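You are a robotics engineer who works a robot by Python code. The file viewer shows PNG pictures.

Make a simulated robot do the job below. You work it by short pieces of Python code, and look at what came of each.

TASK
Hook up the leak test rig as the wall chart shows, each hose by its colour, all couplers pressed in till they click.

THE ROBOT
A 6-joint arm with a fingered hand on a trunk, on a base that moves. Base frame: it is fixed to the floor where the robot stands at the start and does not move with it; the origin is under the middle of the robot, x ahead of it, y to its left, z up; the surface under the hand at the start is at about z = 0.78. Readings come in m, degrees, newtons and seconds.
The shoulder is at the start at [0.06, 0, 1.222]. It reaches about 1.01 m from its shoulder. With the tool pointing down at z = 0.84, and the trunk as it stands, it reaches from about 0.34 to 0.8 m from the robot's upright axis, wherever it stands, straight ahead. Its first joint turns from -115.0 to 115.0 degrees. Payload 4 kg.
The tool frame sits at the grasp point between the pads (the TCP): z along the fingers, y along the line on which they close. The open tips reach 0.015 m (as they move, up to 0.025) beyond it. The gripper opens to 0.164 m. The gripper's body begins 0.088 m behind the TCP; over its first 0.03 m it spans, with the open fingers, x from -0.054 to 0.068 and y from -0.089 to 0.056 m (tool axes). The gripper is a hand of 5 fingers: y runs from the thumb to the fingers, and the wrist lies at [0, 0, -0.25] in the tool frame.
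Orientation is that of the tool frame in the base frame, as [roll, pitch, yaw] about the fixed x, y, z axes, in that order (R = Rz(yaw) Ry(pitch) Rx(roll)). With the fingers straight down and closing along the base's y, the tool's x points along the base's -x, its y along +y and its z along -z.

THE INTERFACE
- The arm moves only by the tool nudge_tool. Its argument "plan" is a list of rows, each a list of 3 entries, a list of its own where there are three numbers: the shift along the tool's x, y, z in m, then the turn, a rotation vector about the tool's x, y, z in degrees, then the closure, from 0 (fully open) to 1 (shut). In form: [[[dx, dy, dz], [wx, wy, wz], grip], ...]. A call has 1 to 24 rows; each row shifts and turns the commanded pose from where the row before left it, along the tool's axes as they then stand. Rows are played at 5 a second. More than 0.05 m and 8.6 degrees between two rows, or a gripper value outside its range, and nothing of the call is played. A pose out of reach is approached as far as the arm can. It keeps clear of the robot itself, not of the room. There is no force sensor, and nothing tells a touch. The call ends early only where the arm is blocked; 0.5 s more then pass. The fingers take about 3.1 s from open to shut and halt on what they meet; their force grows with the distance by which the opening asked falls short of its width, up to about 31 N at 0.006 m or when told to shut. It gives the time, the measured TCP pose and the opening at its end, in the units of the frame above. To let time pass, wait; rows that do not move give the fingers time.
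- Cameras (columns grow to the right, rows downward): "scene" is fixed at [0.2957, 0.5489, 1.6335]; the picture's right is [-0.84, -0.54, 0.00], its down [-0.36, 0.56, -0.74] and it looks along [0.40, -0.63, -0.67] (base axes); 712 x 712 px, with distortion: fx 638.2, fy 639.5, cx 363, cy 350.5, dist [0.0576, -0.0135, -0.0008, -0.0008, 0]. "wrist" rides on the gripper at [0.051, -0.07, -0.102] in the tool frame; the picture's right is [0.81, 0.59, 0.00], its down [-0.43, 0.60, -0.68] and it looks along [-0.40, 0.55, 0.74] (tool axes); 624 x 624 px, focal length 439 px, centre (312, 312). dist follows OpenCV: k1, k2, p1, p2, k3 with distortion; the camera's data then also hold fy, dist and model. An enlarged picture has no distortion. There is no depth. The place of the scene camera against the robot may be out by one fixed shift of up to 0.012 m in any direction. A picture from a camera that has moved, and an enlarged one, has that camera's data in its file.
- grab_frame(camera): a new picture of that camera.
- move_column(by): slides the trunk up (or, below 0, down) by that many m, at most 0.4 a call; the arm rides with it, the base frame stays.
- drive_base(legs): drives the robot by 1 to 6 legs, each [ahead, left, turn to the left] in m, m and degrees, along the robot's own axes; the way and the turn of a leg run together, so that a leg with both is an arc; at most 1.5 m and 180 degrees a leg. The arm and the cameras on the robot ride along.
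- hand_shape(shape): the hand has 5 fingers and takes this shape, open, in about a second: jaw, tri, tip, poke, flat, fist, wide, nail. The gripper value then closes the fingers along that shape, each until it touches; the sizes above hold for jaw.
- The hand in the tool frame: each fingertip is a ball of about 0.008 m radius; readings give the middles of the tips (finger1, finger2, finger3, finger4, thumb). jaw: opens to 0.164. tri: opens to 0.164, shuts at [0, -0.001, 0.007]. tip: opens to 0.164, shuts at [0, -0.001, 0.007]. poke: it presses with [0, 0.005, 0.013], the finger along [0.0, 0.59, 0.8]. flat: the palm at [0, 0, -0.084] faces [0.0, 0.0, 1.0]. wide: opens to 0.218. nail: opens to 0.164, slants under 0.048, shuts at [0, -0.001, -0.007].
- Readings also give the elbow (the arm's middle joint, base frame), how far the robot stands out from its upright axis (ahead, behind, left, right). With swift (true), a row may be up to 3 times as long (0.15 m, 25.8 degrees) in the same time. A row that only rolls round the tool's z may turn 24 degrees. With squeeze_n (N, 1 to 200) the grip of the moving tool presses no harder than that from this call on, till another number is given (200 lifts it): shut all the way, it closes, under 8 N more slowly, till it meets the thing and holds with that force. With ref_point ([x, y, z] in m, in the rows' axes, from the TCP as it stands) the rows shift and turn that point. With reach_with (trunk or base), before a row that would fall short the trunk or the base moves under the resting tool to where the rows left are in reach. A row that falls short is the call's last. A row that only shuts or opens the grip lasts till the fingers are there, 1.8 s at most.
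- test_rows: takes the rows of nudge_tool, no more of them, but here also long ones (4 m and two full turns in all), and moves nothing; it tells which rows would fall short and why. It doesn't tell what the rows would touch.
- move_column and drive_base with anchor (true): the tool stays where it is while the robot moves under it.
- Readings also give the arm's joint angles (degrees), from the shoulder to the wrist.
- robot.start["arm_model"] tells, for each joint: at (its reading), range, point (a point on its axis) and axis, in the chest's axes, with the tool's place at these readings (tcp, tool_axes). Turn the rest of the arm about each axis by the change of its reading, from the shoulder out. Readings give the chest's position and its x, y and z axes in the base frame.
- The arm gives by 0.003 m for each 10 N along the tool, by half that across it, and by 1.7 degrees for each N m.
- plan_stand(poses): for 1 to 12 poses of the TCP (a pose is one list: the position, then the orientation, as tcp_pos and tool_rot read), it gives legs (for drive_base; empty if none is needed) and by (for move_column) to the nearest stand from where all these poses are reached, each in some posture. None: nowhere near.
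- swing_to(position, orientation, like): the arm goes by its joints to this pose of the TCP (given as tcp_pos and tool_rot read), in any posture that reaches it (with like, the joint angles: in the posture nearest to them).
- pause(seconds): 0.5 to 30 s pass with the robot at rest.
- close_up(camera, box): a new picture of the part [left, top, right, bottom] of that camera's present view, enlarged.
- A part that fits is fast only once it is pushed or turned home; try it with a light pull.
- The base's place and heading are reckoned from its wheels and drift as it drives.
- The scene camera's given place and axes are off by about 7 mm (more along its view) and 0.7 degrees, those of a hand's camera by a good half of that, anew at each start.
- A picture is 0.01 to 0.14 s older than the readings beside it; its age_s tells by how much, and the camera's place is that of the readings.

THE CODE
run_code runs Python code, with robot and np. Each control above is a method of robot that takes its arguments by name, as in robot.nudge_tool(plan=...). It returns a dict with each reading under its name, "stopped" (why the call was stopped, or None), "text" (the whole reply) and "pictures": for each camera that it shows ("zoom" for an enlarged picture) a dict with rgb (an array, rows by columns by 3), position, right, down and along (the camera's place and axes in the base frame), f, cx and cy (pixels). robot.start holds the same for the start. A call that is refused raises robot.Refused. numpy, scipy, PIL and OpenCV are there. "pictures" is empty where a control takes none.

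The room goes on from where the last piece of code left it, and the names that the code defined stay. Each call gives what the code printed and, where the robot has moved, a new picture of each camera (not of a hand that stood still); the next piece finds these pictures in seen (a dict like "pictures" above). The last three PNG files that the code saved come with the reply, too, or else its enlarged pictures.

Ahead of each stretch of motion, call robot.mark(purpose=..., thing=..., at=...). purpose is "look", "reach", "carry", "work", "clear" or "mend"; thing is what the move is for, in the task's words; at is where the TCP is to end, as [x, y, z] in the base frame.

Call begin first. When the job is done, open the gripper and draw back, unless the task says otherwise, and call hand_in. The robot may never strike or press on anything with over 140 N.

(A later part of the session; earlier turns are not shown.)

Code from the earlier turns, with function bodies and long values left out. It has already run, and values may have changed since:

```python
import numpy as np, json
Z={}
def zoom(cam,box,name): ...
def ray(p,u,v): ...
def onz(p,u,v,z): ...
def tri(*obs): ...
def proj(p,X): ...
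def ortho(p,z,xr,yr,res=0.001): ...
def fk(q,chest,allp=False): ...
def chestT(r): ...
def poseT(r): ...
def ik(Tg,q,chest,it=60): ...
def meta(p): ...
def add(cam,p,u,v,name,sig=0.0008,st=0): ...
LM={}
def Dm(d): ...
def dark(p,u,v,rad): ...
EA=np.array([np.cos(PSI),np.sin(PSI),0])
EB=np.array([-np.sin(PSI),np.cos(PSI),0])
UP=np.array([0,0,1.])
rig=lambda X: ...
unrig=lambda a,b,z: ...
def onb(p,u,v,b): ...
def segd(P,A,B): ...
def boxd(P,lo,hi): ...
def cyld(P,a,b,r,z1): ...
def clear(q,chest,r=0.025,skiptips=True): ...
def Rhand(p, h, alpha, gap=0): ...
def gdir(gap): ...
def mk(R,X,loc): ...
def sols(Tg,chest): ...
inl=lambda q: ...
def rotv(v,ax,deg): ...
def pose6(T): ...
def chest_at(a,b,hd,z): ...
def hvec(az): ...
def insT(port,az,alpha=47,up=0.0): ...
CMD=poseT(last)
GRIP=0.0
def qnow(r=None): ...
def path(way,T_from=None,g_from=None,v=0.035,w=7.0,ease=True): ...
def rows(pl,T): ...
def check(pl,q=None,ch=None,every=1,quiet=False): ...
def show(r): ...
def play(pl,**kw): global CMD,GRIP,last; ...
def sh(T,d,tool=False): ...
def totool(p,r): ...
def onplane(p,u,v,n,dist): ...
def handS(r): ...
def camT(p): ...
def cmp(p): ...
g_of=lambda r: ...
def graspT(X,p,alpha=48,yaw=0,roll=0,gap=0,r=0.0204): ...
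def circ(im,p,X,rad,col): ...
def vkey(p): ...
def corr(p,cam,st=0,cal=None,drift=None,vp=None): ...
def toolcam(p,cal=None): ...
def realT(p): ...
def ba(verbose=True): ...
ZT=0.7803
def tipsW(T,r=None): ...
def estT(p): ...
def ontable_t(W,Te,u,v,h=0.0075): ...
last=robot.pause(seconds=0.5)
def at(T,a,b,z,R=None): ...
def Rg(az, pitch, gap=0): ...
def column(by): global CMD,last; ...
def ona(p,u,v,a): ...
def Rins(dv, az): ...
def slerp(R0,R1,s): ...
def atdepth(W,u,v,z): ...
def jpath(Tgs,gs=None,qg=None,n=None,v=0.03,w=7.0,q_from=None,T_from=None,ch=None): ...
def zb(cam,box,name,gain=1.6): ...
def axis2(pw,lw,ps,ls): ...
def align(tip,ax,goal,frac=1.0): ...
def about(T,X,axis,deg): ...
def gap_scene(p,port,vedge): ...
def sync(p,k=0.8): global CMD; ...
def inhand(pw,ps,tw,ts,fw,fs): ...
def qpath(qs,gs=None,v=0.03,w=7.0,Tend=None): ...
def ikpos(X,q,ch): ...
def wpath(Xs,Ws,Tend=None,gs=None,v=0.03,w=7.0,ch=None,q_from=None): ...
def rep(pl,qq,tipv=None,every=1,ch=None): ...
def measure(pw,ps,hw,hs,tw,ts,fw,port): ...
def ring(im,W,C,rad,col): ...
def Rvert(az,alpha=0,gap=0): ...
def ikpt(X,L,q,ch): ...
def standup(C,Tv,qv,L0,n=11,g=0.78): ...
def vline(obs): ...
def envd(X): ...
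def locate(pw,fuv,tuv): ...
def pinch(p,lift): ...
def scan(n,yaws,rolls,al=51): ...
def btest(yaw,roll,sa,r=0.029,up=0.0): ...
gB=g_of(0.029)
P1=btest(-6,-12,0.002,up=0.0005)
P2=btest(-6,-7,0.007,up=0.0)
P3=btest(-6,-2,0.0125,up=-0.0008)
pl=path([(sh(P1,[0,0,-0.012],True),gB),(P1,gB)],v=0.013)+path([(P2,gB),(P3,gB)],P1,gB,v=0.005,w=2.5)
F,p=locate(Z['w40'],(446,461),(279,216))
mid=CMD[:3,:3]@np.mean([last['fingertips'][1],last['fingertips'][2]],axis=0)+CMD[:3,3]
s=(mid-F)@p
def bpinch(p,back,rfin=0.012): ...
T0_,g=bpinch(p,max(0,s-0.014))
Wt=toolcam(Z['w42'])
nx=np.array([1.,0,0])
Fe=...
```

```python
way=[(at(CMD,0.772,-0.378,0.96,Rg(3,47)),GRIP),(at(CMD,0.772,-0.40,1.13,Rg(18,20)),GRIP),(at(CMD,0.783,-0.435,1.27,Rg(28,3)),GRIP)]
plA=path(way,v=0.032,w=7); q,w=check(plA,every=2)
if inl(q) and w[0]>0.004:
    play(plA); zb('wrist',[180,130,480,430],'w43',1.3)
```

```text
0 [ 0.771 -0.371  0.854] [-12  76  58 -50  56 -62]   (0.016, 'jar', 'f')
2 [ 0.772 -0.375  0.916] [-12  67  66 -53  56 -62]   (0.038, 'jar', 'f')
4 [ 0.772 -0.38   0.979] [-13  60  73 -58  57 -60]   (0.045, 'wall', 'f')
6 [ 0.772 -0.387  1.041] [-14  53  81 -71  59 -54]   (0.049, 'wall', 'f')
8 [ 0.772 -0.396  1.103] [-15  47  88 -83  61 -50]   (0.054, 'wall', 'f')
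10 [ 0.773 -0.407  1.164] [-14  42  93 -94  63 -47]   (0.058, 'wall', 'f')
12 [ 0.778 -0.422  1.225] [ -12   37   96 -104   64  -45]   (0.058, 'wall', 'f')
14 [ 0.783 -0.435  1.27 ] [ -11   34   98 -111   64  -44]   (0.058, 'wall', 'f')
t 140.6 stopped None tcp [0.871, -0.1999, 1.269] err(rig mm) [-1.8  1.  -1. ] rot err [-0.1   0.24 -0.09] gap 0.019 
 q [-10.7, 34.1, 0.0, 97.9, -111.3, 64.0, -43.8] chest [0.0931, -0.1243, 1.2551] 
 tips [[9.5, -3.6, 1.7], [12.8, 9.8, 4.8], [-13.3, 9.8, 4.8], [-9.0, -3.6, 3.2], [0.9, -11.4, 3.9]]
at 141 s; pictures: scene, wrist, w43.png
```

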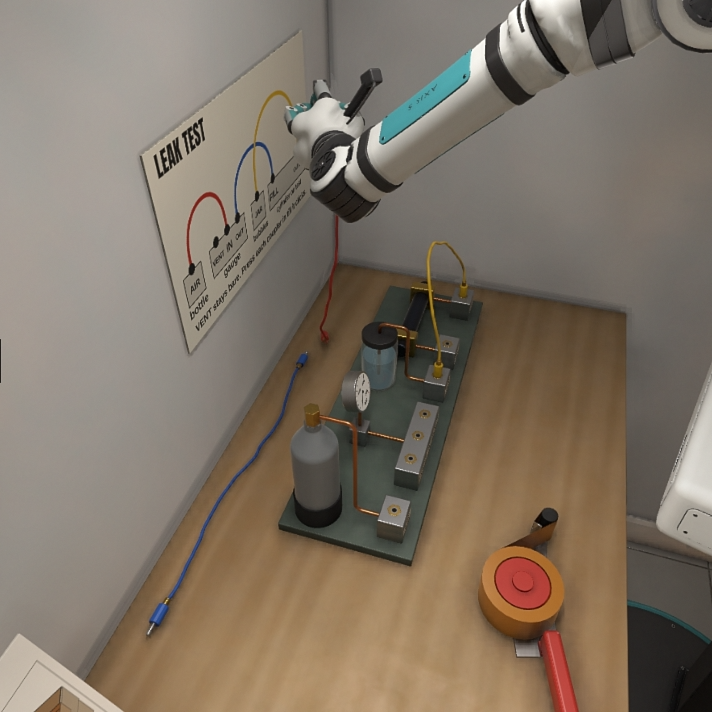

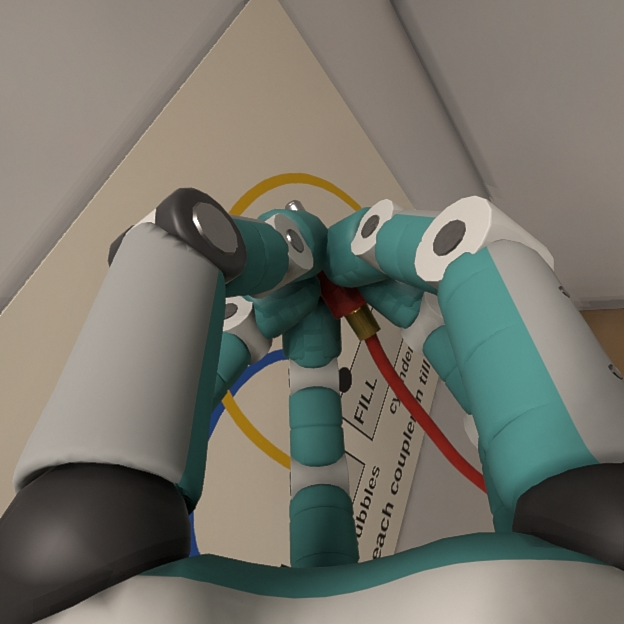

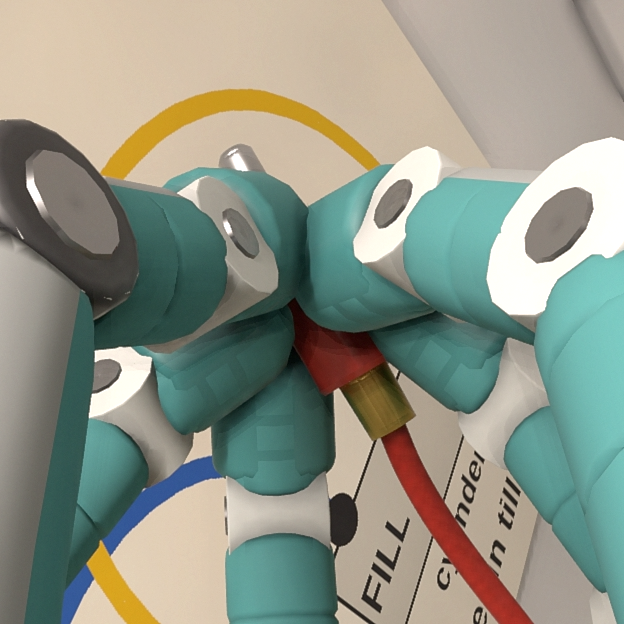

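```python
print(CMD, GRIP)
print({k:v for k,v in last.items() if k not in ('pictures','text')})
ps=robot.grab_frame(camera='scene')['pictures']['scene']
pw=robot.grab_frame(camera='wrist')['pictures']['wrist']
from PIL import Image
Image.fromarray(ps['rgb']).save('s.png'); Image.fromarray(pw['rgb']).save('w.png')
```

```text
zoom (cam, box, name)
ray (p, u, v)
onz (p, u, v, z)
tri (*obs)
proj (p, X)
ortho (p, z, xr, yr, res=0.001)
fk (q, chest, allp=False)
chestT (r)
poseT (r)
ik (Tg, q, chest, it=60)
meta (p)
add (cam, p, u, v, name, sig=0.0008, st=0)
Dm (d)
corr (p, cam, st=0, cal=None, drift=None, vp=None)
ba (verbose=True)
dark (p, u, v, rad)
rig (X)
unrig (a, b, z)
onb (p, u, v, b)
segd (P, A, B)
boxd (P, lo, hi)
cyld (P, a, b, r, z1)
envd (X)
handS (r)
clear (q, chest, r=0.025, skiptips=True)
Rhand (p, h, alpha, gap=0)
gdir (gap)
mk (R, X, loc)
sols (Tg, chest)
inl (q)
rotv (v, ax, deg)
pose6 (T)
chest_at (a, b, hd, z)
graspT (X, p, alpha=48, yaw=0, roll=0, gap=0, r=0.0204)
hvec (az)
insT (port, az, alpha=47, up=0.0)
qnow (r=None)
rows (pl, T)
check (pl, q=None, ch=None, every=1, quiet=False)
show (r)
play (pl, **kw)
sh (T, d, tool=False)
totool (p, r)
onplane (p, u, v, n, dist)
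camT (p)
realT (p)
cmp (p)
g_of (r)
toolcam (p, cal=None)
circ (im, p, X, rad, col)
vkey (p)
tipsW (T, r=None)
estT (p)
ontable_t (W, Te, u, v, h=0.0075)
at (T, a, b, z, R=None)
Rg (az, pitch, gap=0)
column (by)
ona (p, u, v, a)
Rins (dv, az)
slerp (R0, R1, s)
atdepth (W, u, v, z)
jpath (Tgs, gs=None, qg=None, n=None, v=0.03, w=7.0, q_from=None, T_from=None, ch=None)
zb (cam, box, name, gain=1.6)
axis2 (pw, lw, ps, ls)
align (tip, ax, goal, frac=1.0)
about (T, X, axis, deg)
gap_scene (p, port, vedge)
sync (p, k=0.8)
inhand (pw, ps, tw, ts, fw, fs)
qpath (qs, gs=None, v=0.03, w=7.0, Tend=None)
ikpos (X, q, ch)
wpath (Xs, Ws, Tend=None, gs=None, v=0.03, w=7.0, ch=None, q_from=None)
rep (pl, qq, tipv=None, every=1, ch=None)
measure (pw, ps, hw, hs, tw, ts, fw, port)
ring (im, W, C, rad, col)
Rvert (az, alpha=0, gap=0)
ikpt (X, L, q, ch)
standup (C, Tv, qv, L0, n=11, g=0.78)
vline (obs)
_envd (X)
locate (pw, fuv, tuv)
pinch (p, lift)
scan (n, yaws, rolls, al=51)
btest (yaw, roll, sa, r=0.029, up=0.0)
bpinch (p, back, rfin=0.012)
[[-0.7177 -0.0364  0.6954  0.873 ]
 [-0.6963  0.0376 -0.7168 -0.2003]
 [ 0.     -0.9986 -0.0523  1.27  ]
 [ 0.      0.      0.      1.    ]] 0.9512195121951219
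{'stopped': None, 'time_s': 140.6, 'tcp_pos': [0.871, -0.1999, 1.269], 'tool_rot': [-93.1, -0.1, -136.1], 'finger_gap': 0.019, 'shape': 'jaw', 'fingertips': [[0.0095, -0.0036, 0.0017], [0.0128, 0.0098, 0.0048], [-0.0133, 0.0098, 0.0048], [-0.009, -0.0036, 0.0032], [0.0009, -0.0114, 0.0039]], 'joint angles': [-10.7, 34.1, 0.0, 97.9, -111.3, 64.0, -43.8], 'elbow': [0.3745, -0.0827, 1.5214], "joints allow a turn about the tool's z of": [210.0, -120.0], 'trunk travel left (down, up)': [-0.78, 0.21], 'robot x, y, heading': [0.0905, -0.1289, 0.2], 'stands out': [0.807, 0.347, 0.308, 0.308], 'chest position': [0.0931, -0.1243, 1.2551], 'chest axes': [[1.0, 0.0022, -0.0019], [-0.0022, 1.0, -0.0011], [0.0019, 0.0011, 1.0]]}
at 143 s; pictures: s.png, w.png
```

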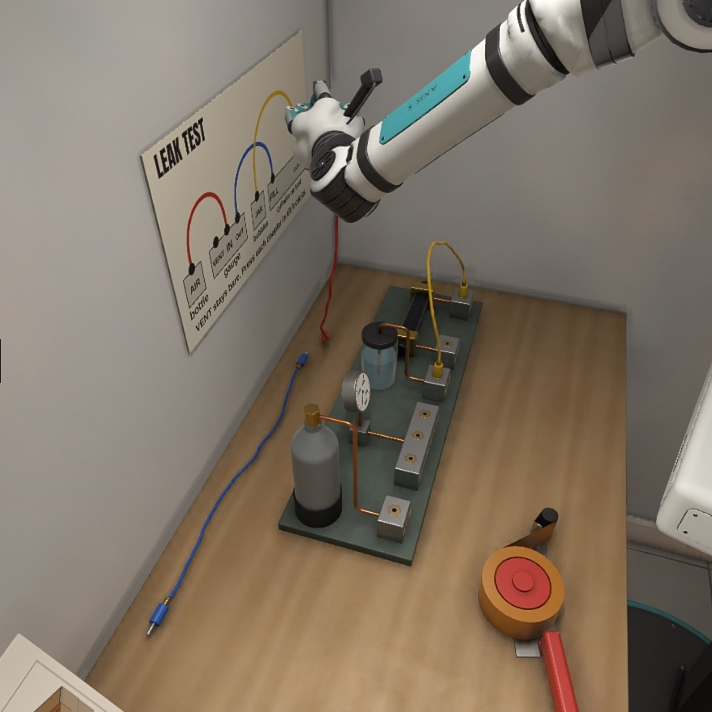

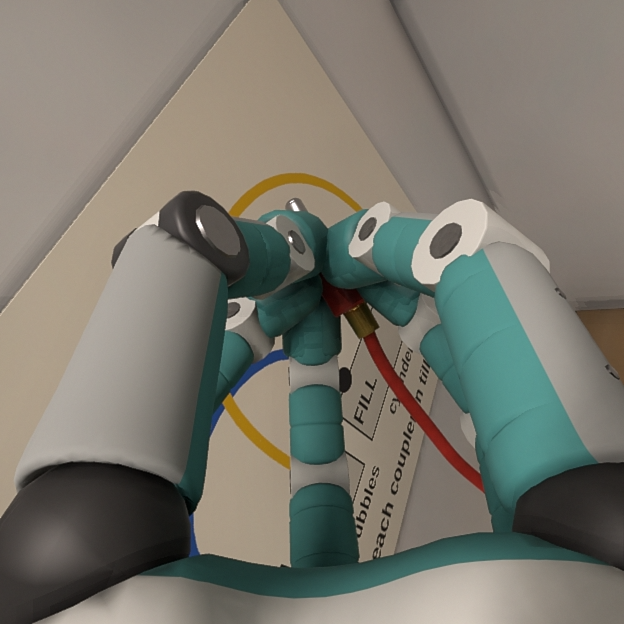

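```python
way=[(at(CMD,0.785,-0.44,1.38,Rg(28,0)),GRIP),(at(CMD,0.745,-0.35,1.465,Rg(28,-2)),GRIP),(at(CMD,0.60,-0.345,1.475,Rg(25,0)),GRIP),(at(CMD,0.50,-0.37,1.45,Rg(18,0)),GRIP),(at(CMD,0.455,-0.49,1.37,Rg(10,5)),GRIP)]
plA=path(way,v=0.02,w=4)
print(len(plA)); qA,_=check(plA,every=3)
dh=np.array([-0.002,-0.0427,0.0305]); dh/=np.linalg.norm(dh); Ph=np.array([-0.001,-0.019,0.025])
ch=chestT(last)
for az in (-20,-10,0,10,15,20,28,35,45):
    T=mk(Rins(dh,az),LM['AIR']-UP*0.008,Ph)
    print(az,[(np.round(q).astype(int).tolist(),bool(inl(q)),clear(q,ch,0.012)) for q in sols(T,ch)])
```

```text
34
0 [ 0.783 -0.436  1.281] [ -11   33   98 -111   63  -45]   (0.057, 'wall', 'f')
3 [ 0.785 -0.44   1.343] [ -10   29   96 -110   62  -51]   (0.056, 'wall', 'f')
6 [ 0.784 -0.436  1.394] [ -11   25   94 -108   61  -56]   (0.057, 'wall', 'f')
9 [ 0.772 -0.388  1.44 ] [ -15   21   94 -104   65  -61]   (0.069, 'wall', 'f')
12 [ 0.743 -0.349  1.465] [ -20   15   99 -102   69  -63]   (0.098, 'wall', 'f')
15 [ 0.691 -0.343  1.471] [ -21    8  107 -100   71  -63]   (0.149, 'wall', 'f')
18 [ 0.626 -0.344  1.475] [-22  -2 117 -99  73 -64]   (0.213, 'wall', 'f')
21 [ 0.564 -0.348  1.471] [-23 -10 125 -97  76 -64]   (0.272, 'wall', 'f')
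24 [ 0.507 -0.363  1.455] [-22 -16 133 -96  79 -62]   (0.325, 'wall', 'f')
27 [ 0.487 -0.398  1.433] [-17 -17 136 -96  77 -60]   (0.341, 'wall', 'f')
30 [ 0.469 -0.444  1.402] [ -9 -15 138 -98  72 -56]   (0.304, 'side', 'f')
33 [ 0.455 -0.49   1.37 ] [  -1  -11  139 -102   67  -51]   (0.258, 'side', 'f')
-20 [([-17, 58, 138, -16, -70, -3], True, (-0.012, 'tape', 'cam')), ([-17, 58, 138, 164, 70, 177], False, (-0.012, 'tape', 'cam'))]
-10 [([-26, 58, 139, 0, -72, 3], True, (-0.012, 'tape', 'cam')), ([-26, 58, 139, 180, 72, -177], False, (-0.012, 'tape', 'cam'))]
0 [([-34, 58, 138, 16, -70, 8], True, (-0.012, 'tape', 'cam')), ([-34, 58, 138, -164, 70, -172], False, (-0.012, 'tape', 'cam'))]
10 [([-42, 57, 136, -149, 66, -169], True, (-0.012, 'tape', 'cam')), ([-42, 57, 136, 31, -66, 11], True, (-0.012, 'tape', 'cam'))]
15 [([-45, 57, 135, -141, 63, -168], True, (-0.012, 'tape', 'cam')), ([-45, 57, 135, 39, -63, 12], True, (-0.012, 'tape', 'cam'))]
20 [([-47, 57, 133, -133, 61, -169], True, (-0.006, 'tape', 'cam')), ([-47, 57, 133, 47, -61, 11], True, (-0.006, 'tape', 'cam'))]
28 [([-50, 57, 129, -121, 58, -171], True, (0.008, 'tape', 'cam')), ([-50, 57, 129, 59, -58, 9], True, (0.008, 'tape', 'cam'))]
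35 [([-52, 57, 126, -111, 55, -174], False, (0.022, 'tape', 'cam')), ([-52, 57, 126, 69, -55, 6], True, (0.022, 'tape', 'cam'))]
45 [([-54, 57, 120, -96, 54, -180], False, (0.037, 'tape', 'palm')), ([-54, 57, 120, 84, -54, 0], True, (0.037, 'tape', 'palm'))]
at 143 s; pictures: none, as the robot has not moved
```

```python
sc=corr(ps,'scene')
for nm,uv,z in [('rollc',(522,581),0.85),('roller',(547,516),0.86),('roll L',(480,590),0.84),('roll top',(520,547),0.85),('handle',(552,635),0.82)]:
    print(nm,np.round(rig(onz(sc,*uv,z)),3))
def dirs(q):
    T,pts,axs=fk(q,ch,True); return 'z',np.round(rig(T[:3,2]),2),'y',np.round(rig(T[:3,1]),2),'fore',np.round(rig(axs[3]),2)
print(dirs(qA))
for W,X in [((-102,67,-51),(0.455,-0.49,1.37)),((-80,45,-60),(0.455,-0.42,1.28)),((-40,35,-30),(0.46,-0.35,1.2)),((0,35,0),(0.46,-0.3,1.15)),((30,42,4),(0.47,-0.25,1.1)),((40,0,4),(0.5,-0.17,1.0)),((59,-58,9),(0.53,-0.09,0.9))]:
    q=qA.copy(); q[3:]=W; q=ikpos(unrig(*X),q,ch); print(np.round(q),*dirs(q))
for az,pt,X in [(10,5,(0.455,-0.49,1.37)),(45,15,(0.47,-0.44,1.3)),(90,30,(0.5,-0.38,1.25)),(135,40,(0.5,-0.3,1.2)),(180,50,(0.47,-0.22,1.15)),(200,50,(0.47,-0.22,1.15))]:
    T=at(CMD,*X,Rg(az,pt)); print(az,pt,[(np.round(q).astype(int).tolist(),bool(inl(q))) for q in sols(T,ch)])
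```

```text
rollc [ 0.366 -0.025  0.85 ]
roller [ 0.344 -0.13   0.86 ]
roll L [ 0.416 -0.002  0.84 ]
roll top [ 0.374 -0.075  0.85 ]
handle [0.318 0.019 0.82 ]
('z', array([ 0.17, -0.98, -0.09]), 'y', array([-0.02,  0.09, -1.  ]), 'fore', array([ 0.76, -0.21, -0.61]))
[  -1.  -11.  139. -102.   67.  -51.] z [ 0.17 -0.98 -0.09] y [-0.02  0.09 -1.  ] fore [ 0.76 -0.21 -0.61]
[ -3. -22. 146. -80.  45. -60.] z [ 0.35 -0.79 -0.5 ] y [-0.03  0.52 -0.85] fore [ 0.81 -0.19 -0.56]
[ -1. -19. 143. -40.  35. -30.] z [ 0.32 -0.47 -0.82] y [ 0.73  0.67 -0.1 ] fore [ 0.8  -0.21 -0.56]
[  6. -13. 141.   0.  35.   0.] z [ 0.27 -0.11 -0.96] y [ 0.89 -0.35  0.29] fore [ 0.73 -0.29 -0.62]
[ 11.   0. 137.  30.  42.   4.] z [ 0.21  0.27 -0.94] y [ 0.61 -0.79 -0.09] fore [ 0.6  -0.3  -0.74]
[-15.  12. 146.  40.   0.   4.] z [ 0.37 -0.01 -0.93] y [ 0.65 -0.71  0.27] fore [ 0.37 -0.01 -0.93]
[-51.  50. 136.  59. -58.   9.] z [ 0.72 -0.38 -0.58] y [ 0.49 -0.3   0.82] fore [-0.09 -0.06 -0.99]
10 5 [([-1, -11, 139, -102, 67, -51], True), ([-1, -11, 139, 78, -67, 129], True)]
45 15 [([14, -27, 155, -146, 27, -26], False), ([14, -27, 155, 34, -27, 154], False)]
90 30 [([36, -15, 146, 87, 43, 62], True), ([36, -15, 146, -93, -43, -118], True)]
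135 40 [([31, 2, 131, 57, 65, 54], True), ([31, 2, 131, -123, -65, -126], True)]
180 50 [([15, 10, 124, 35, 73, 40], True), ([15, 11, 124, -145, -73, -140], True)]
200 50 [([11, 16, 116, 27, 81, 31], False), ([11, 16, 116, -153, -81, -149], False)]
at 143 s; pictures: none, as the robot has not moved
```

```python
robot.mark(purpose='carry',thing='red hose coupler to AIR',at=np.round(LM['AIR']+UP*0.04,3).tolist())
pl=path([(at(CMD,0.783,-0.43,1.38,Rg(28,0)),GRIP),(at(CMD,0.755,-0.355,1.47,Rg(28,-2)),GRIP)],v=0.02,w=4)
print(len(pl)); play(pl)
ps=robot.grab_frame(camera='scene')['pictures']['scene']
Z['a']=zb('scene',[250,150,490,390],'a')
```

```text
13
t 146.2 stopped None tcp [0.824, -0.131, 1.4685] err(rig mm) [ 0.2  0.2 -1.5] rot err [-0.1   0.14  0.1 ] gap 0.012 
 q [-19.1, 16.8, 0.0, 95.9, -102.0, 68.1, -64.3] chest [0.0918, -0.1242, 1.2536] 
 tips [[8.4, -1.6, 2.5], [13.4, 9.7, 7.2], [-13.1, 9.9, 6.9], [-7.5, -2.0, 3.9], [0.2, -12.3, 6.6]]
at 147 s; pictures: scene, wrist, a.png
```

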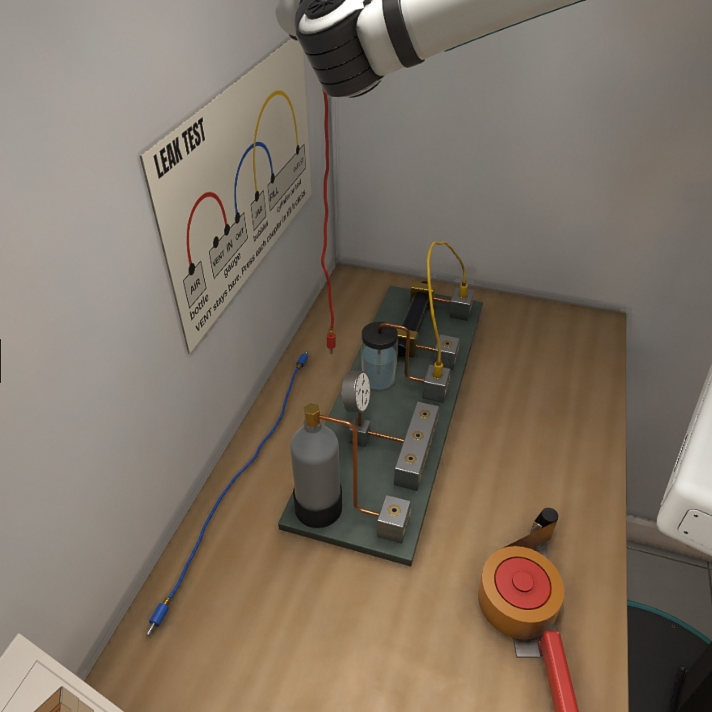

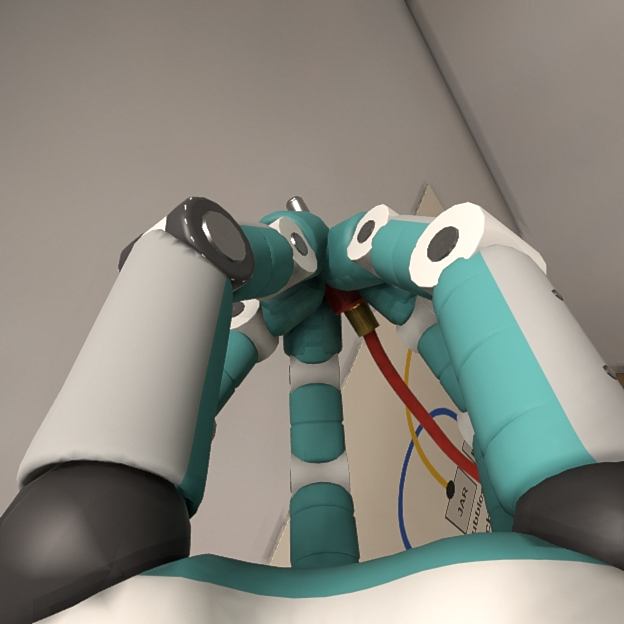

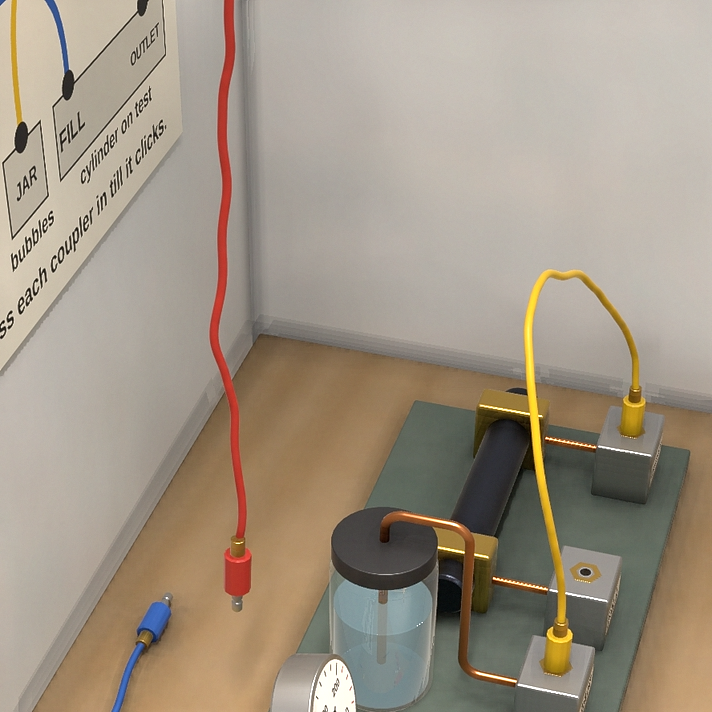

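```python
sc=corr(ps,'scene')
for a in (0.72,0.735,0.75,0.765):
    print(a,np.round(rig(ona(sc,331.5,355,a)),3),np.round(rig(ona(sc,326,97,a)),3))
Z['b']=zb('wrist',[240,170,420,350],'b')
```

```text
0.72 [ 0.72  -0.285  0.934] [ 0.72  -0.302  1.347]
0.735 [ 0.735 -0.325  0.895] [ 0.735 -0.343  1.331]
0.75 [ 0.75  -0.364  0.857] [ 0.75  -0.384  1.315]
0.765 [ 0.765 -0.404  0.819] [ 0.765 -0.425  1.299]
at 149 s; pictures: b.png
```

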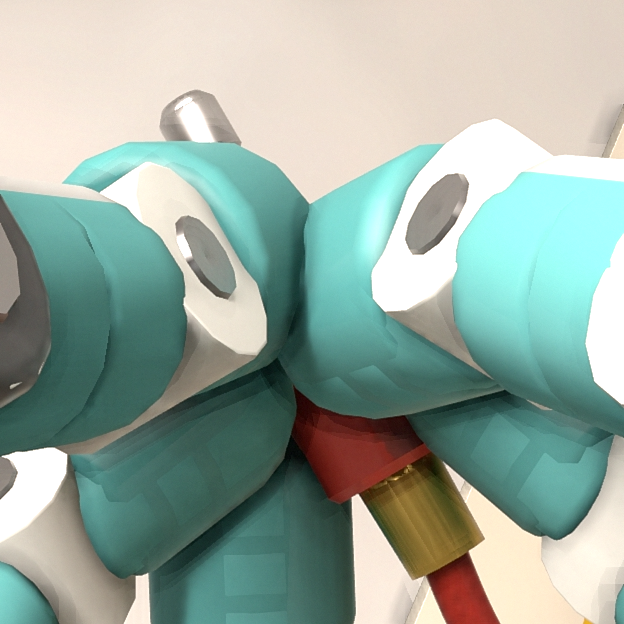

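```python
way=[(at(CMD,0.67,-0.355,1.495,Rg(27,-2)),GRIP),(at(CMD,0.575,-0.355,1.475,Rg(22,0)),GRIP),(at(CMD,0.495,-0.385,1.435,Rg(14,2)),GRIP),(at(CMD,0.452,-0.48,1.37,Rg(6,6)),GRIP)]
pl=path(way,v=0.02,w=4)
print(len(pl)); qA,wst=check(pl,every=2)
```

```text
22
0 [ 0.746 -0.355  1.475] [ -19   15   97 -102   68  -65]   (0.095, 'wall', 'f')
2 [ 0.709 -0.355  1.489] [ -19    9  103 -101   69  -65]   (0.132, 'wall', 'f')
4 [ 0.672 -0.355  1.495] [ -20    4  109 -101   69  -65]   (0.168, 'wall', 'f')
6 [ 0.634 -0.354  1.491] [-21  -1 114 -99  72 -65]   (0.204, 'wall', 'f')
8 [ 0.596 -0.353  1.481] [-22  -6 120 -98  74 -65]   (0.24, 'wall', 'f')
10 [ 0.56  -0.357  1.47 ] [-22  -9 124 -96  77 -64]   (0.273, 'wall', 'f')
12 [ 0.523 -0.367  1.454] [-22 -13 129 -94  79 -63]   (0.308, 'wall', 'f')
14 [ 0.496 -0.384  1.436] [-20 -14 133 -93  80 -61]   (0.331, 'wall', 'f')
16 [ 0.481 -0.408  1.417] [-16 -14 135 -93  78 -59]   (0.335, 'yellow', 'f')
18 [ 0.467 -0.437  1.397] [-11 -13 136 -94  76 -57]   (0.311, 'side', 'f')
20 [ 0.455 -0.471  1.376] [ -5 -11 137 -96  72 -54]   (0.278, 'side', 'f')
21 [ 0.452 -0.48   1.37 ] [ -3 -10 137 -97  71 -53]   (0.268, 'side', 'f')
at 149 s; pictures: none, as the robot has not moved
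```

```python
way=[(at(CMD,0.67,-0.355,1.495,Rg(27,-2)),GRIP),(at(CMD,0.578,-0.357,1.472,Rg(24,0)),GRIP),(at(CMD,0.50,-0.39,1.43,Rg(17,2)),GRIP),(at(CMD,0.452,-0.48,1.37,Rg(6,6)),GRIP)]
pl=path(way,v=0.02,w=4)
Q=[];q=qnow()
for T,g in pl: q,e=ik(T,q,ch); Q.append(q)
Q=np.array(Q); print(Q.min(0).round(),Q.max(0).round())
assert all(inl(q) for q in Q)
play(pl)
Z['a']=zb('scene',[370,200,610,440],'a')
```

```text
[ -21.  -15.   97. -102.   68.  -65.] [ -3.  15. 137. -95.  76. -53.]
t 156.4 stopped None tcp [0.5686, -0.3358, 1.3679] err(rig mm) [ 0.9 -0.6 -2.1] rot err [ 0.1  -0.17 -0.02] gap 0.012 
 q [-3.3, -9.7, 0.0, 137.1, -96.8, 71.6, -52.4] chest [0.092, -0.1251, 1.2542] 
 tips [[8.4, -1.6, 2.5], [13.4, 9.7, 7.2], [-13.1, 9.9, 6.9], [-7.5, -2.0, 3.9], [0.2, -12.3, 6.6]]
at 157 s; pictures: scene, wrist, a.png
```

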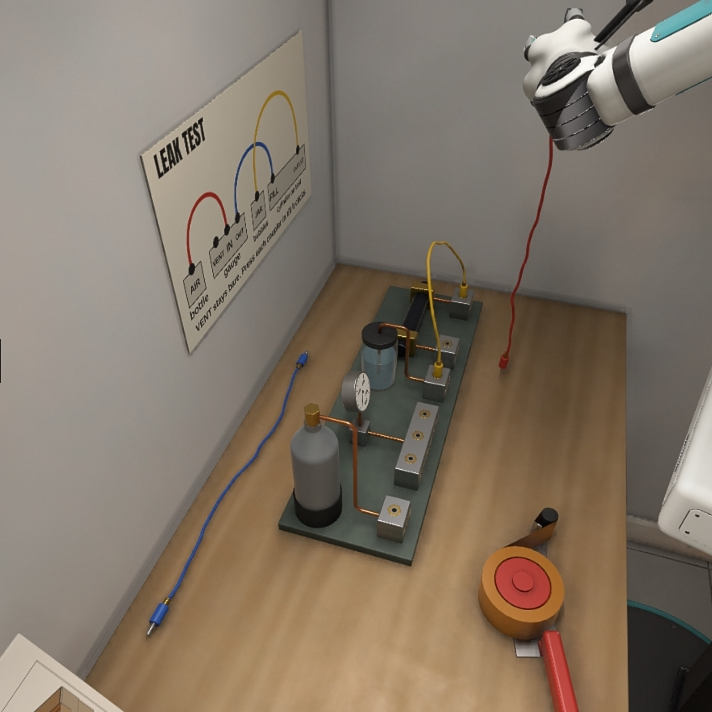

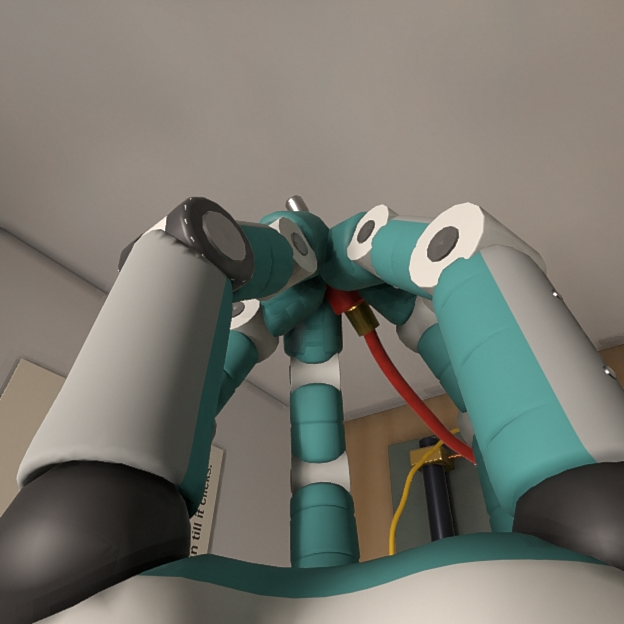

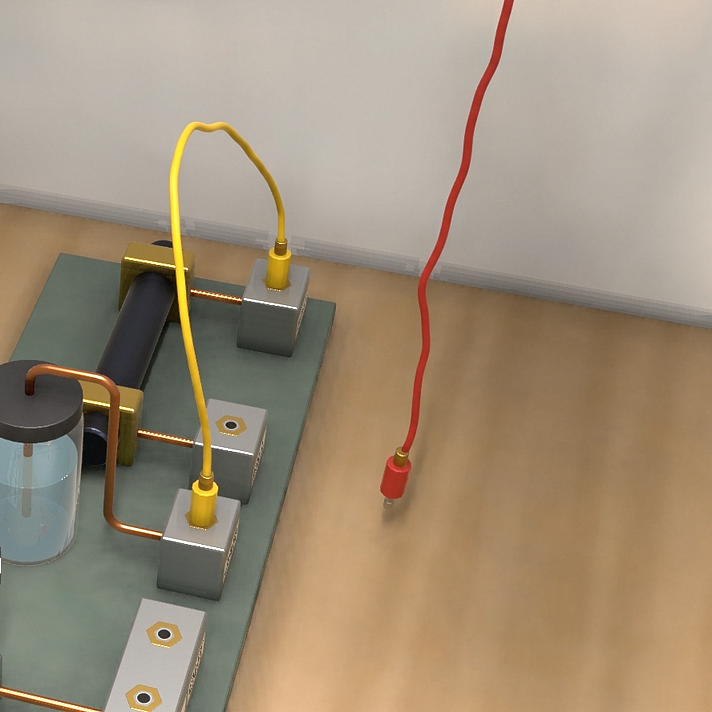

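```python
za=corr(Z['a'],'scene')
for z in (ZT,0.79,0.80,0.82):
    print(np.round(rig(onz(za,388,506,z)),3))
def tape2(P):
    return np.minimum(np.minimum(cyld(P,0.366,-0.025,0.056,0.86),cyld(P,0.344,-0.13,0.02,0.865)),boxd(P,[0.30,-0.13,0.78],[0.385,0.17,0.84]))
_envd_old=envd
def envd(X):
    D=_envd_old(X); P=np.c_[X@EA,X@EB,X[:,2]]; D['tape']=tape2(P); return D
for az in (10,15,20,25,28,35):
    T=mk(Rins(dh,az),LM['AIR']-UP*0.008,Ph)
    print(az,[(np.round(q).astype(int).tolist(),bool(inl(q)),clear(q,ch,0.012)) for q in sols(T,ch) if q[4]<0], np.round(rig(T[:3,:3]@[0.057,-0.079,-0.113]+T[:3,3]),3))
```

```text
[ 0.449 -0.499  0.78 ]
[ 0.449 -0.488  0.79 ]
[ 0.449 -0.477  0.8  ]
[ 0.449 -0.455  0.82 ]
10 [([-42, 57, 136, 31, -66, 11], True, (-0.013, 'tape', 'cam'))] [ 0.424 -0.001  0.869]
15 [([-45, 57, 135, 39, -63, 12], True, (-0.004, 'tape', 'cam'))] [0.431 0.011 0.869]
20 [([-47, 57, 133, 47, -61, 11], True, (0.009, 'tape', 'cam'))] [0.44  0.021 0.869]
25 [([-49, 57, 131, 54, -59, 10], True, (0.022, 'tape', 'cam'))] [0.45  0.031 0.869]
28 [([-50, 57, 129, 59, -58, 9], True, (0.028, 'tape', 'palm'))] [0.456 0.036 0.869]
35 [([-52, 57, 126, 69, -55, 6], True, (0.031, 'tape', 'palm'))] [0.472 0.048 0.869]
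at 157 s; pictures: none, as the robot has not moved
```

```python
ch=chestT(last)
Tpre=mk(Rins(dh,25),LM['AIR']+UP*0.025,Ph); qpre=[q for q in sols(Tpre,ch) if q[4]<0][0]; print(qpre.round(),rig(Tpre[:3,3]))
Xs=[unrig(0.46,-0.405,1.355),unrig(0.47,-0.34,1.265),unrig(0.475,-0.29,1.19),unrig(0.48,-0.24,1.12),unrig(0.49,-0.19,1.06),unrig(0.505,-0.135,1.0),unrig(0.533,-0.085,0.925),Tpre[:3,3]]
Ws=[(-88,77,-54),(-62,64,-45),(-20,46,-22),(25,32,0),(48,14,8),(52,-18,9),qpre[3:]+[0,4,0],qpre[3:]]
pl,qq=wpath(Xs,Ws,Tend=Tpre,v=0.025,w=6)
print(len(pl)); print(rep(pl,qq,Ph,every=2))
for (T,g) in pl[::4]: print(np.round(rig(T[:3,2]),2),np.round(rig(T[:3,:3]@(-dh)),2))
```

```text
[-49.  50. 134.  56. -57.   7.] [ 0.548  -0.0816  0.8979]
49
0 [ 0.453 -0.468  1.37 ] [ 0.457 -0.494  1.386] [ -6 -10 138 -96  73 -53]  (0.281, 'side', 'f')
2 [ 0.458 -0.419  1.36 ] [ 0.464 -0.446  1.376] [-14 -12 139 -90  77 -54]  (0.29, 'yellow', 'f')
4 [ 0.464 -0.38   1.333] [ 0.469 -0.409  1.344] [-19 -13 139 -81  75 -53]  (0.288, 'yellow', 'f')
6 [ 0.467 -0.359  1.298] [ 0.471 -0.39   1.304] [-20 -13 138 -72  70 -49]  (0.267, 'yellow', 'f')
8 [ 0.47  -0.343  1.27 ] [ 0.471 -0.375  1.271] [-20 -13 137 -64  65 -46]  (0.25, 'yellow', 'f')
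10 [ 0.471 -0.331  1.251] [ 0.47  -0.362  1.247] [-18 -13 136 -56  61 -42]  (0.24, 'yellow', 'f')
12 [ 0.472 -0.322  1.237] [ 0.468 -0.351  1.229] [-16 -13 135 -49  58 -38]  (0.235, 'yellow', 'f')
14 [ 0.473 -0.314  1.225] [ 0.466 -0.341  1.212] [-14 -13 134 -42  55 -34]  (0.23, 'yellow', 'f')
16 [ 0.473 -0.306  1.214] [ 0.464 -0.331  1.197] [-11 -13 134 -35  52 -30]  (0.226, 'yellow', 'f')
18 [ 0.474 -0.299  1.203] [ 0.463 -0.32   1.182] [ -9 -13 134 -28  49 -26]  (0.222, 'yellow', 'f')
20 [ 0.475 -0.291  1.191] [ 0.463 -0.307  1.167] [ -6 -13 135 -21  46 -22]  (0.219, 'yellow', 'f')
22 [ 0.476 -0.283  1.18 ] [ 0.463 -0.294  1.153] [ -4 -12 135 -13  44 -19]  (0.215, 'yellow', 'f')
24 [ 0.476 -0.275  1.169] [ 0.463 -0.282  1.141] [ -2 -11 136  -6  42 -15]  (0.212, 'yellow', 'f')
26 [ 0.477 -0.268  1.159] [ 0.464 -0.269  1.13 ] [  0 -11 137   1  40 -11]  (0.209, 'yellow', 'f')
28 [ 0.477 -0.261  1.148] [ 0.466 -0.256  1.119] [  2 -10 138   8  38  -8]  (0.205, 'yellow', 'f')
30 [ 0.478 -0.252  1.136] [ 0.469 -0.243  1.108] [  4  -9 140  16  36  -4]  (0.202, 'yellow', 'f')
32 [ 0.48  -0.242  1.122] [ 0.473 -0.228  1.095] [  4  -8 142  24  33   0]  (0.198, 'yellow', 'f')
34 [ 0.482 -0.227  1.103] [ 0.479 -0.209  1.078] [  3  -6 145  33  28   3]  (0.191, 'pipe', 'f')
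36 [ 0.486 -0.205  1.077] [ 0.487 -0.185  1.053] [ -1  -3 147  44  20   7] LIMIT (0.163, 'pipe', 'f')
37 [ 0.49  -0.189  1.059] [ 0.492 -0.17   1.034] [ -6  -1 149  48  14   8] LIMIT (0.144, 'pipe', 'f')
38 [ 0.495 -0.173  1.041] [ 0.496 -0.155  1.015] [-12   3 149  50   5   9] LIMIT (0.124, 'pipe', 'f')
39 [ 0.498 -0.158  1.026] [ 0.5   -0.144  0.999] [-18   6 150  51  -3   9] LIMIT (0.109, 'pipe', 'f')
40 [ 0.502 -0.146  1.013] [ 0.504 -0.134  0.984] [-24   9 150  51 -11   9] LIMIT (0.099, 'pipe', 'f')
41 [ 0.505 -0.134  0.999] [ 0.507 -0.124  0.969] [-29  14 149  52 -19   9] LIMIT (0.092, 'pipe', 'f')
42 [ 0.509 -0.123  0.986] [ 0.512 -0.116  0.955] [-34  19 148  53 -26   9] LIMIT (0.084, 'pipe', 'f')
43 [ 0.513 -0.113  0.974] [ 0.517 -0.109  0.943] [-38  24 147  54 -32   8] LIMIT (0.076, 'pipe', 'f')
44 [ 0.518 -0.104  0.961] [ 0.523 -0.102  0.93 ] [-42  29 146  55 -39   8]  (0.069, 'pipe', 'f')
46 [ 0.531 -0.087  0.93 ] [ 0.538 -0.089  0.9  ] [-49  41 140  56 -52   7]  (0.061, 'pipe', 'f')
48 [ 0.548 -0.082  0.898] [ 0.556 -0.086  0.868] [-49  50 134  56 -57   7]  (0.037, 'tape', 'cam')
(False, 0.037)
[ 0.11 -0.99 -0.1 ] [-0.12  0.65 -0.75]
[ 0.18 -0.94 -0.27] [-0.14  0.77 -0.62]
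[ 0.18 -0.8  -0.57] [ 0.02  0.95 -0.31]
[ 0.16 -0.64 -0.76] [0.25 0.97 0.01]
[ 0.16 -0.46 -0.87] [0.47 0.83 0.31]
[ 0.18 -0.29 -0.94] [0.61 0.55 0.56]
[ 0.21 -0.13 -0.97] [0.67 0.19 0.72]
[ 0.26  0.01 -0.97] [ 0.61 -0.2   0.76]
[ 0.33  0.11 -0.94] [ 0.44 -0.55  0.71]
[ 0.4   0.14 -0.91] [ 0.17 -0.78  0.6 ]
[ 0.48 -0.09 -0.88] [ 0.16 -0.57  0.81]
[ 0.62 -0.27 -0.74] [ 0.11 -0.23  0.97]
[ 0.74 -0.34 -0.58] [ 0. -0.  1.]
at 157 s; pictures: none, as the robot has not moved
```

```python
Xs=[unrig(0.46,-0.405,1.355),unrig(0.468,-0.34,1.265),unrig(0.475,-0.29,1.19),unrig(0.495,-0.23,1.13),unrig(0.523,-0.17,1.08),unrig(0.535,-0.125,1.01),unrig(0.543,-0.087,0.93),Tpre[:3,3]]
Ws=[(-88,77,-54),(-62,64,-45),(-20,46,-22),(25,32,0),(48,14,8),(52,-20,9),qpre[3:]+[0,4,0],qpre[3:]]
pl,qq=wpath(Xs,Ws,Tend=Tpre,v=0.025,w=6)
print(len(pl)); print(rep(pl,qq,Ph,every=3)); print(qq.min(0).round(),qq.max(0).round())
rw=rows(pl,CMD); print(max(np.linalg.norm(x[0]) for x in rw),max(np.linalg.norm(x[1]) for x in rw))
print(robot.test_rows(plan=rw[:24])['text'][:600])
```

```text
48
0 [ 0.453 -0.468  1.37 ] [ 0.457 -0.494  1.386] [ -6 -10 138 -96  73 -53]  (0.281, 'side', 'f')
3 [ 0.461 -0.397  1.35 ] [ 0.467 -0.424  1.364] [-17 -13 139 -86  77 -54]  (0.291, 'yellow', 'f')
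6 [ 0.466 -0.359  1.298] [ 0.469 -0.39   1.304] [-20 -13 139 -72  70 -49]  (0.268, 'yellow', 'f')
9 [ 0.468 -0.336  1.259] [ 0.469 -0.368  1.258] [-19 -13 137 -60  63 -44]  (0.245, 'yellow', 'f')
12 [ 0.47  -0.322  1.237] [ 0.466 -0.352  1.228] [-16 -13 135 -49  58 -38]  (0.235, 'yellow', 'f')
15 [ 0.471 -0.31   1.219] [ 0.463 -0.337  1.203] [-12 -13 134 -38  53 -32]  (0.228, 'yellow', 'f')
18 [ 0.473 -0.299  1.202] [ 0.462 -0.32   1.181] [ -9 -13 134 -28  49 -26]  (0.222, 'yellow', 'f')
21 [ 0.476 -0.286  1.185] [ 0.463 -0.3    1.16 ] [ -5 -12 135 -17  45 -20]  (0.217, 'yellow', 'f')
24 [ 0.48  -0.273  1.171] [ 0.467 -0.279  1.143] [ -2 -11 136  -6  42 -15]  (0.213, 'yellow', 'f')
27 [ 0.485 -0.26   1.157] [ 0.473 -0.257  1.128] [  1 -10 137   5  39  -9]  (0.21, 'yellow', 'f')
30 [ 0.49  -0.244  1.142] [ 0.481 -0.234  1.114] [  2  -9 139  17  35  -3]  (0.207, 'yellow', 'f')
33 [ 0.499 -0.219  1.121] [ 0.495 -0.203  1.095] [  1  -7 142  30  29   2]  (0.185, 'pipe', 'f')
36 [ 0.521 -0.177  1.087] [ 0.522 -0.157  1.063] [ -7  -1 145  47  17   8]  (0.129, 'pipe', 'f')
38 [ 0.529 -0.148  1.05 ] [ 0.531 -0.132  1.023] [-18   5 146  50   0   9] LIMIT (0.089, 'pipe', 'f')
39 [ 0.532 -0.137  1.032] [ 0.535 -0.124  1.004] [-24   9 147  51  -9   9] LIMIT (0.076, 'pipe', 'f')
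40 [ 0.534 -0.128  1.015] [ 0.538 -0.118  0.986] [-29  13 146  52 -17   9] LIMIT (0.066, 'pipe', 'f')
42 [ 0.538 -0.111  0.984] [ 0.543 -0.105  0.953] [-38  24 145  54 -33   9]  (0.054, 'pipe', 'f')
45 [ 0.543 -0.088  0.934] [ 0.55  -0.09   0.904] [-48  41 139  56 -52   7]  (0.049, 'pipe', 'f')
47 [ 0.548 -0.082  0.898] [ 0.556 -0.086  0.868] [-49  50 134  56 -57   7]  (0.037, 'tape', 'cam')
(False, 0.037)
[-49. -13. 134. -96. -57. -54.] [  2.  50. 147.  56.  77.   9.]
0.02486933564943232 6.000980598360024
every row is in reach
fingertips at the last pose, as now bent (base frame): [[0.533, -0.127, 1.17], [0.543, -0.118, 1.167], [0.553, -0.141, 1.172], [0.54, -0.141, 1.172], [0.528, -0.139, 1.167]]
at 159 s; pictures: scene, wrist
```

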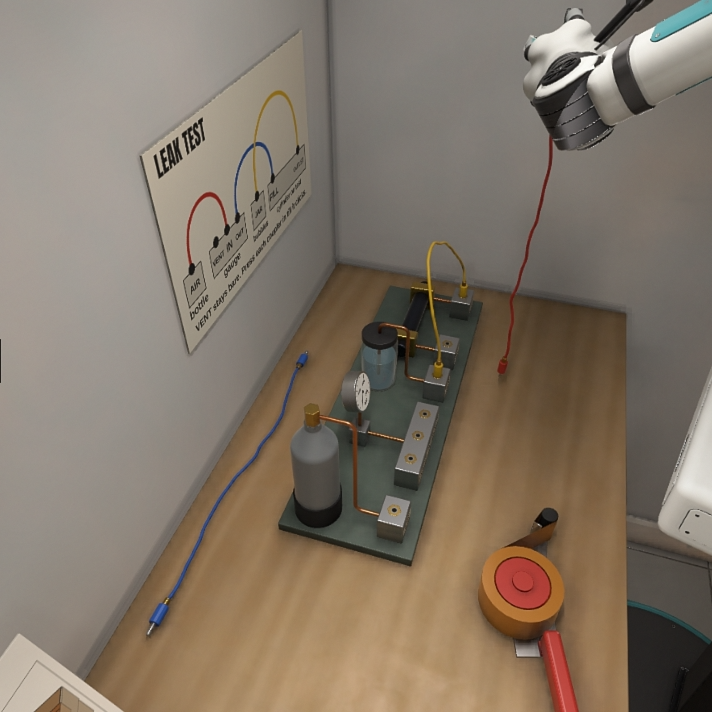

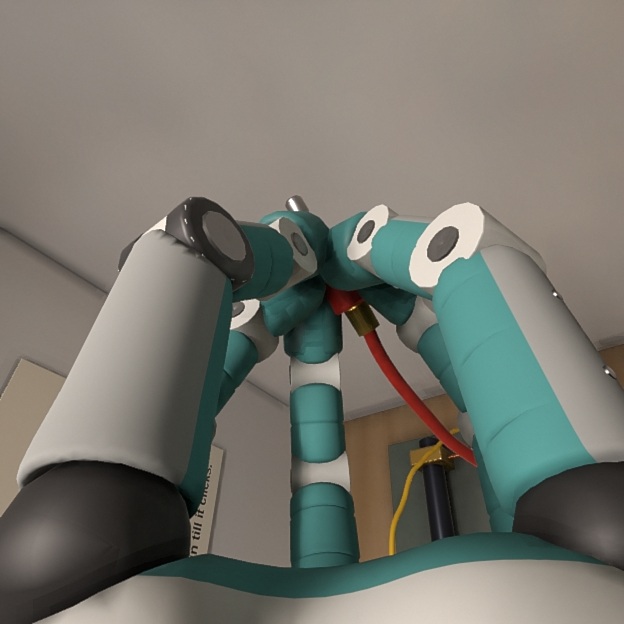

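```python
Xs=[unrig(0.458,-0.415,1.345),unrig(0.466,-0.345,1.262),unrig(0.475,-0.29,1.19),unrig(0.50,-0.225,1.13),unrig(0.534,-0.16,1.08),unrig(0.548,-0.11,1.01),unrig(0.548,-0.085,0.93),Tpre[:3,3]]
pl,qq=wpath(Xs,Ws,Tend=Tpre,v=0.025,w=6)
print(len(pl),qq.min(0).round(),qq.max(0).round()); print(rep(pl,qq,Ph,every=100))
play(pl[:24])
Z['a']=zb('scene',[370,200,610,440],'a')
```

```text
48 [-49. -13. 134. -95. -57. -54.] [  2.  50. 145.  56.  77.   9.]
0 [ 0.453 -0.468  1.367] [ 0.457 -0.495  1.384] [ -6 -10 137 -95  73 -53]  (0.28, 'side', 'f')
47 [ 0.548 -0.082  0.898] [ 0.556 -0.086  0.868] [-49  50 134  56 -57   7]  (0.037, 'tape', 'cam')
(True, 0.037)
t 164.3 stopped None tcp [0.5369, -0.1311, 1.1738] err(rig mm) [-0.1  1.1 -1.7] rot err [ 0.19 -0.07  0.15] gap 0.012 
 q [-3.1, -11.3, 0.0, 135.2, -9.7, 42.6, -16.3] chest [0.0919, -0.1249, 1.2542] 
 tips [[8.4, -1.6, 2.5], [13.4, 9.7, 7.2], [-11.8, 10.5, 7.5], [-7.5, -2.0, 3.9], [0.2, -12.3, 6.6]]
at 165 s; pictures: scene, wrist, a.png
```

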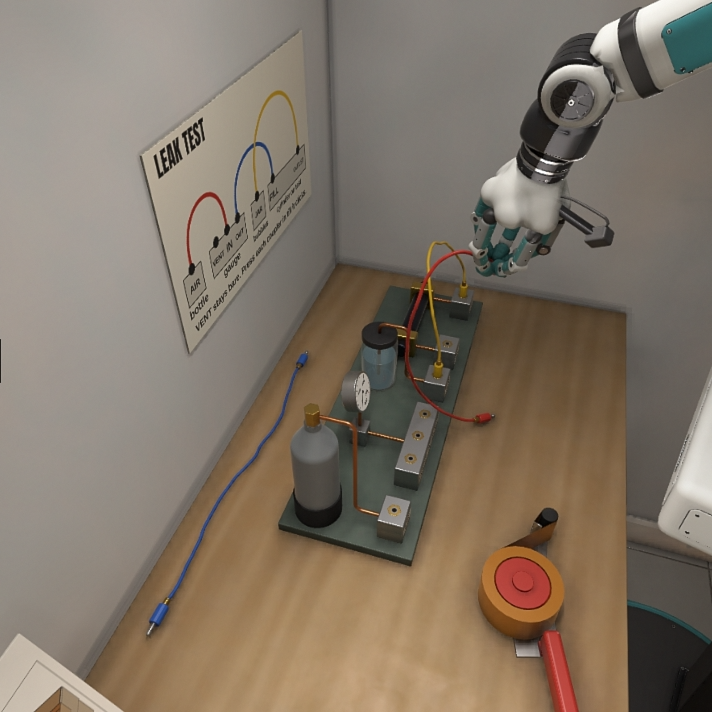

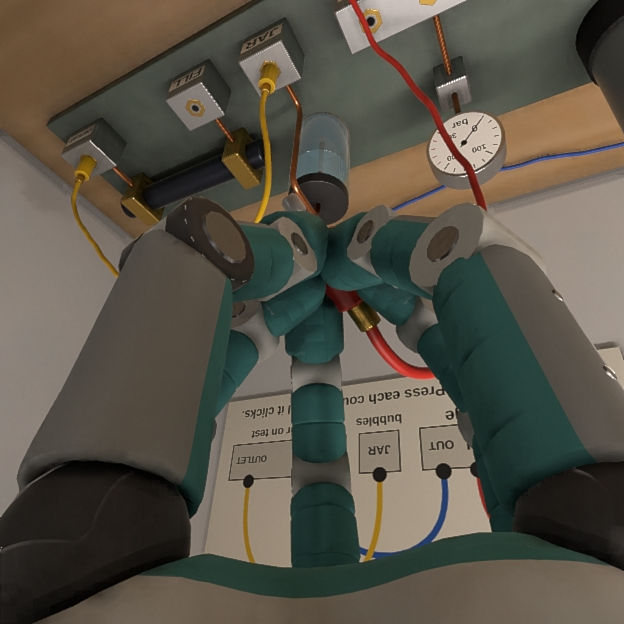

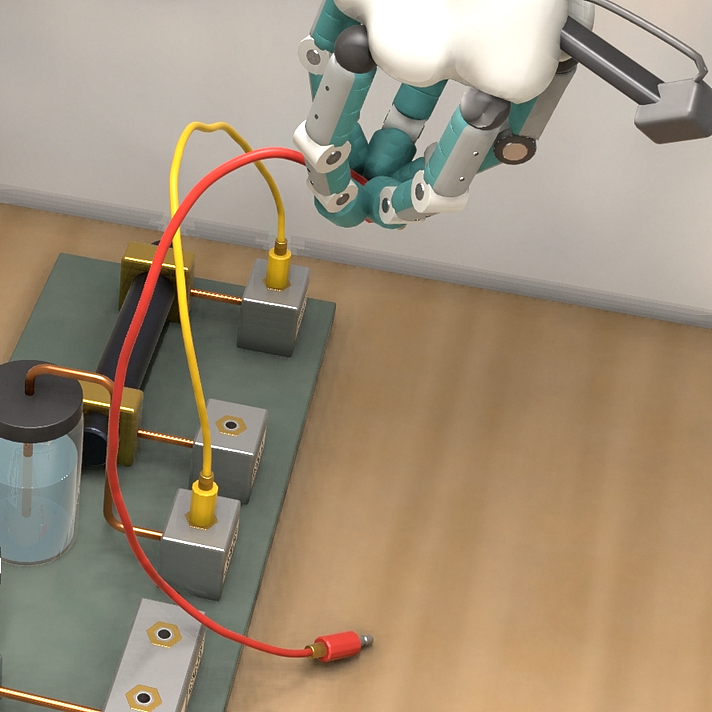

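```python
Z['b']=zb('wrist',[240,170,420,350],'b')
za=corr(Z['a'],'scene')
print(np.round(rig(onz(za,310,652,ZT+0.0075)),3),np.round(rig(onz(za,374,639,ZT+0.0075)),3))
pw=seen['wrist']; ps=seen['scene']; wc=corr(pw,'wrist'); sc=corr(ps,'scene')
# hose points: wrist pixels against the scene polyline
poly=np.array([(470,252),(450,255),(435,266),(424,283),(414,310),(408,340),(408,365),(415,385),(428,402),(447,414),(470,420)],float)
def match(wc,uv,sc,poly):
    best=None
    for i in range(len(poly)-1):
        for s in np.linspace(0,1,12):
            X,e=tri((wc,*uv),(sc,*(poly[i]*(1-s)+poly[i+1]*s)))
            if best is None or sum(e)<best[0]: best=(sum(e),X)
    return best
for uv in [(354,3),(368,37),(400,70),(435,112),(468,165),(484,208)]:
    e,X=match(wc,uv,sc,poly); print(uv,round(e,4),np.round(rig(X),3))
```

```text
[ 0.476 -0.348  0.788] [ 0.441 -0.37   0.788]
(354, 3) 0.0 [ 0.531 -0.29   0.857]
(368, 37) 0.0006 [ 0.553 -0.286  0.872]
(400, 70) 0.0008 [ 0.566 -0.266  0.916]
(435, 112) 0.0006 [ 0.577 -0.246  0.966]
(468, 165) 0.001 [ 0.581 -0.232  1.024]
(484, 208) 0.0008 [ 0.58  -0.228  1.064]
at 165 s; pictures: b.png
```

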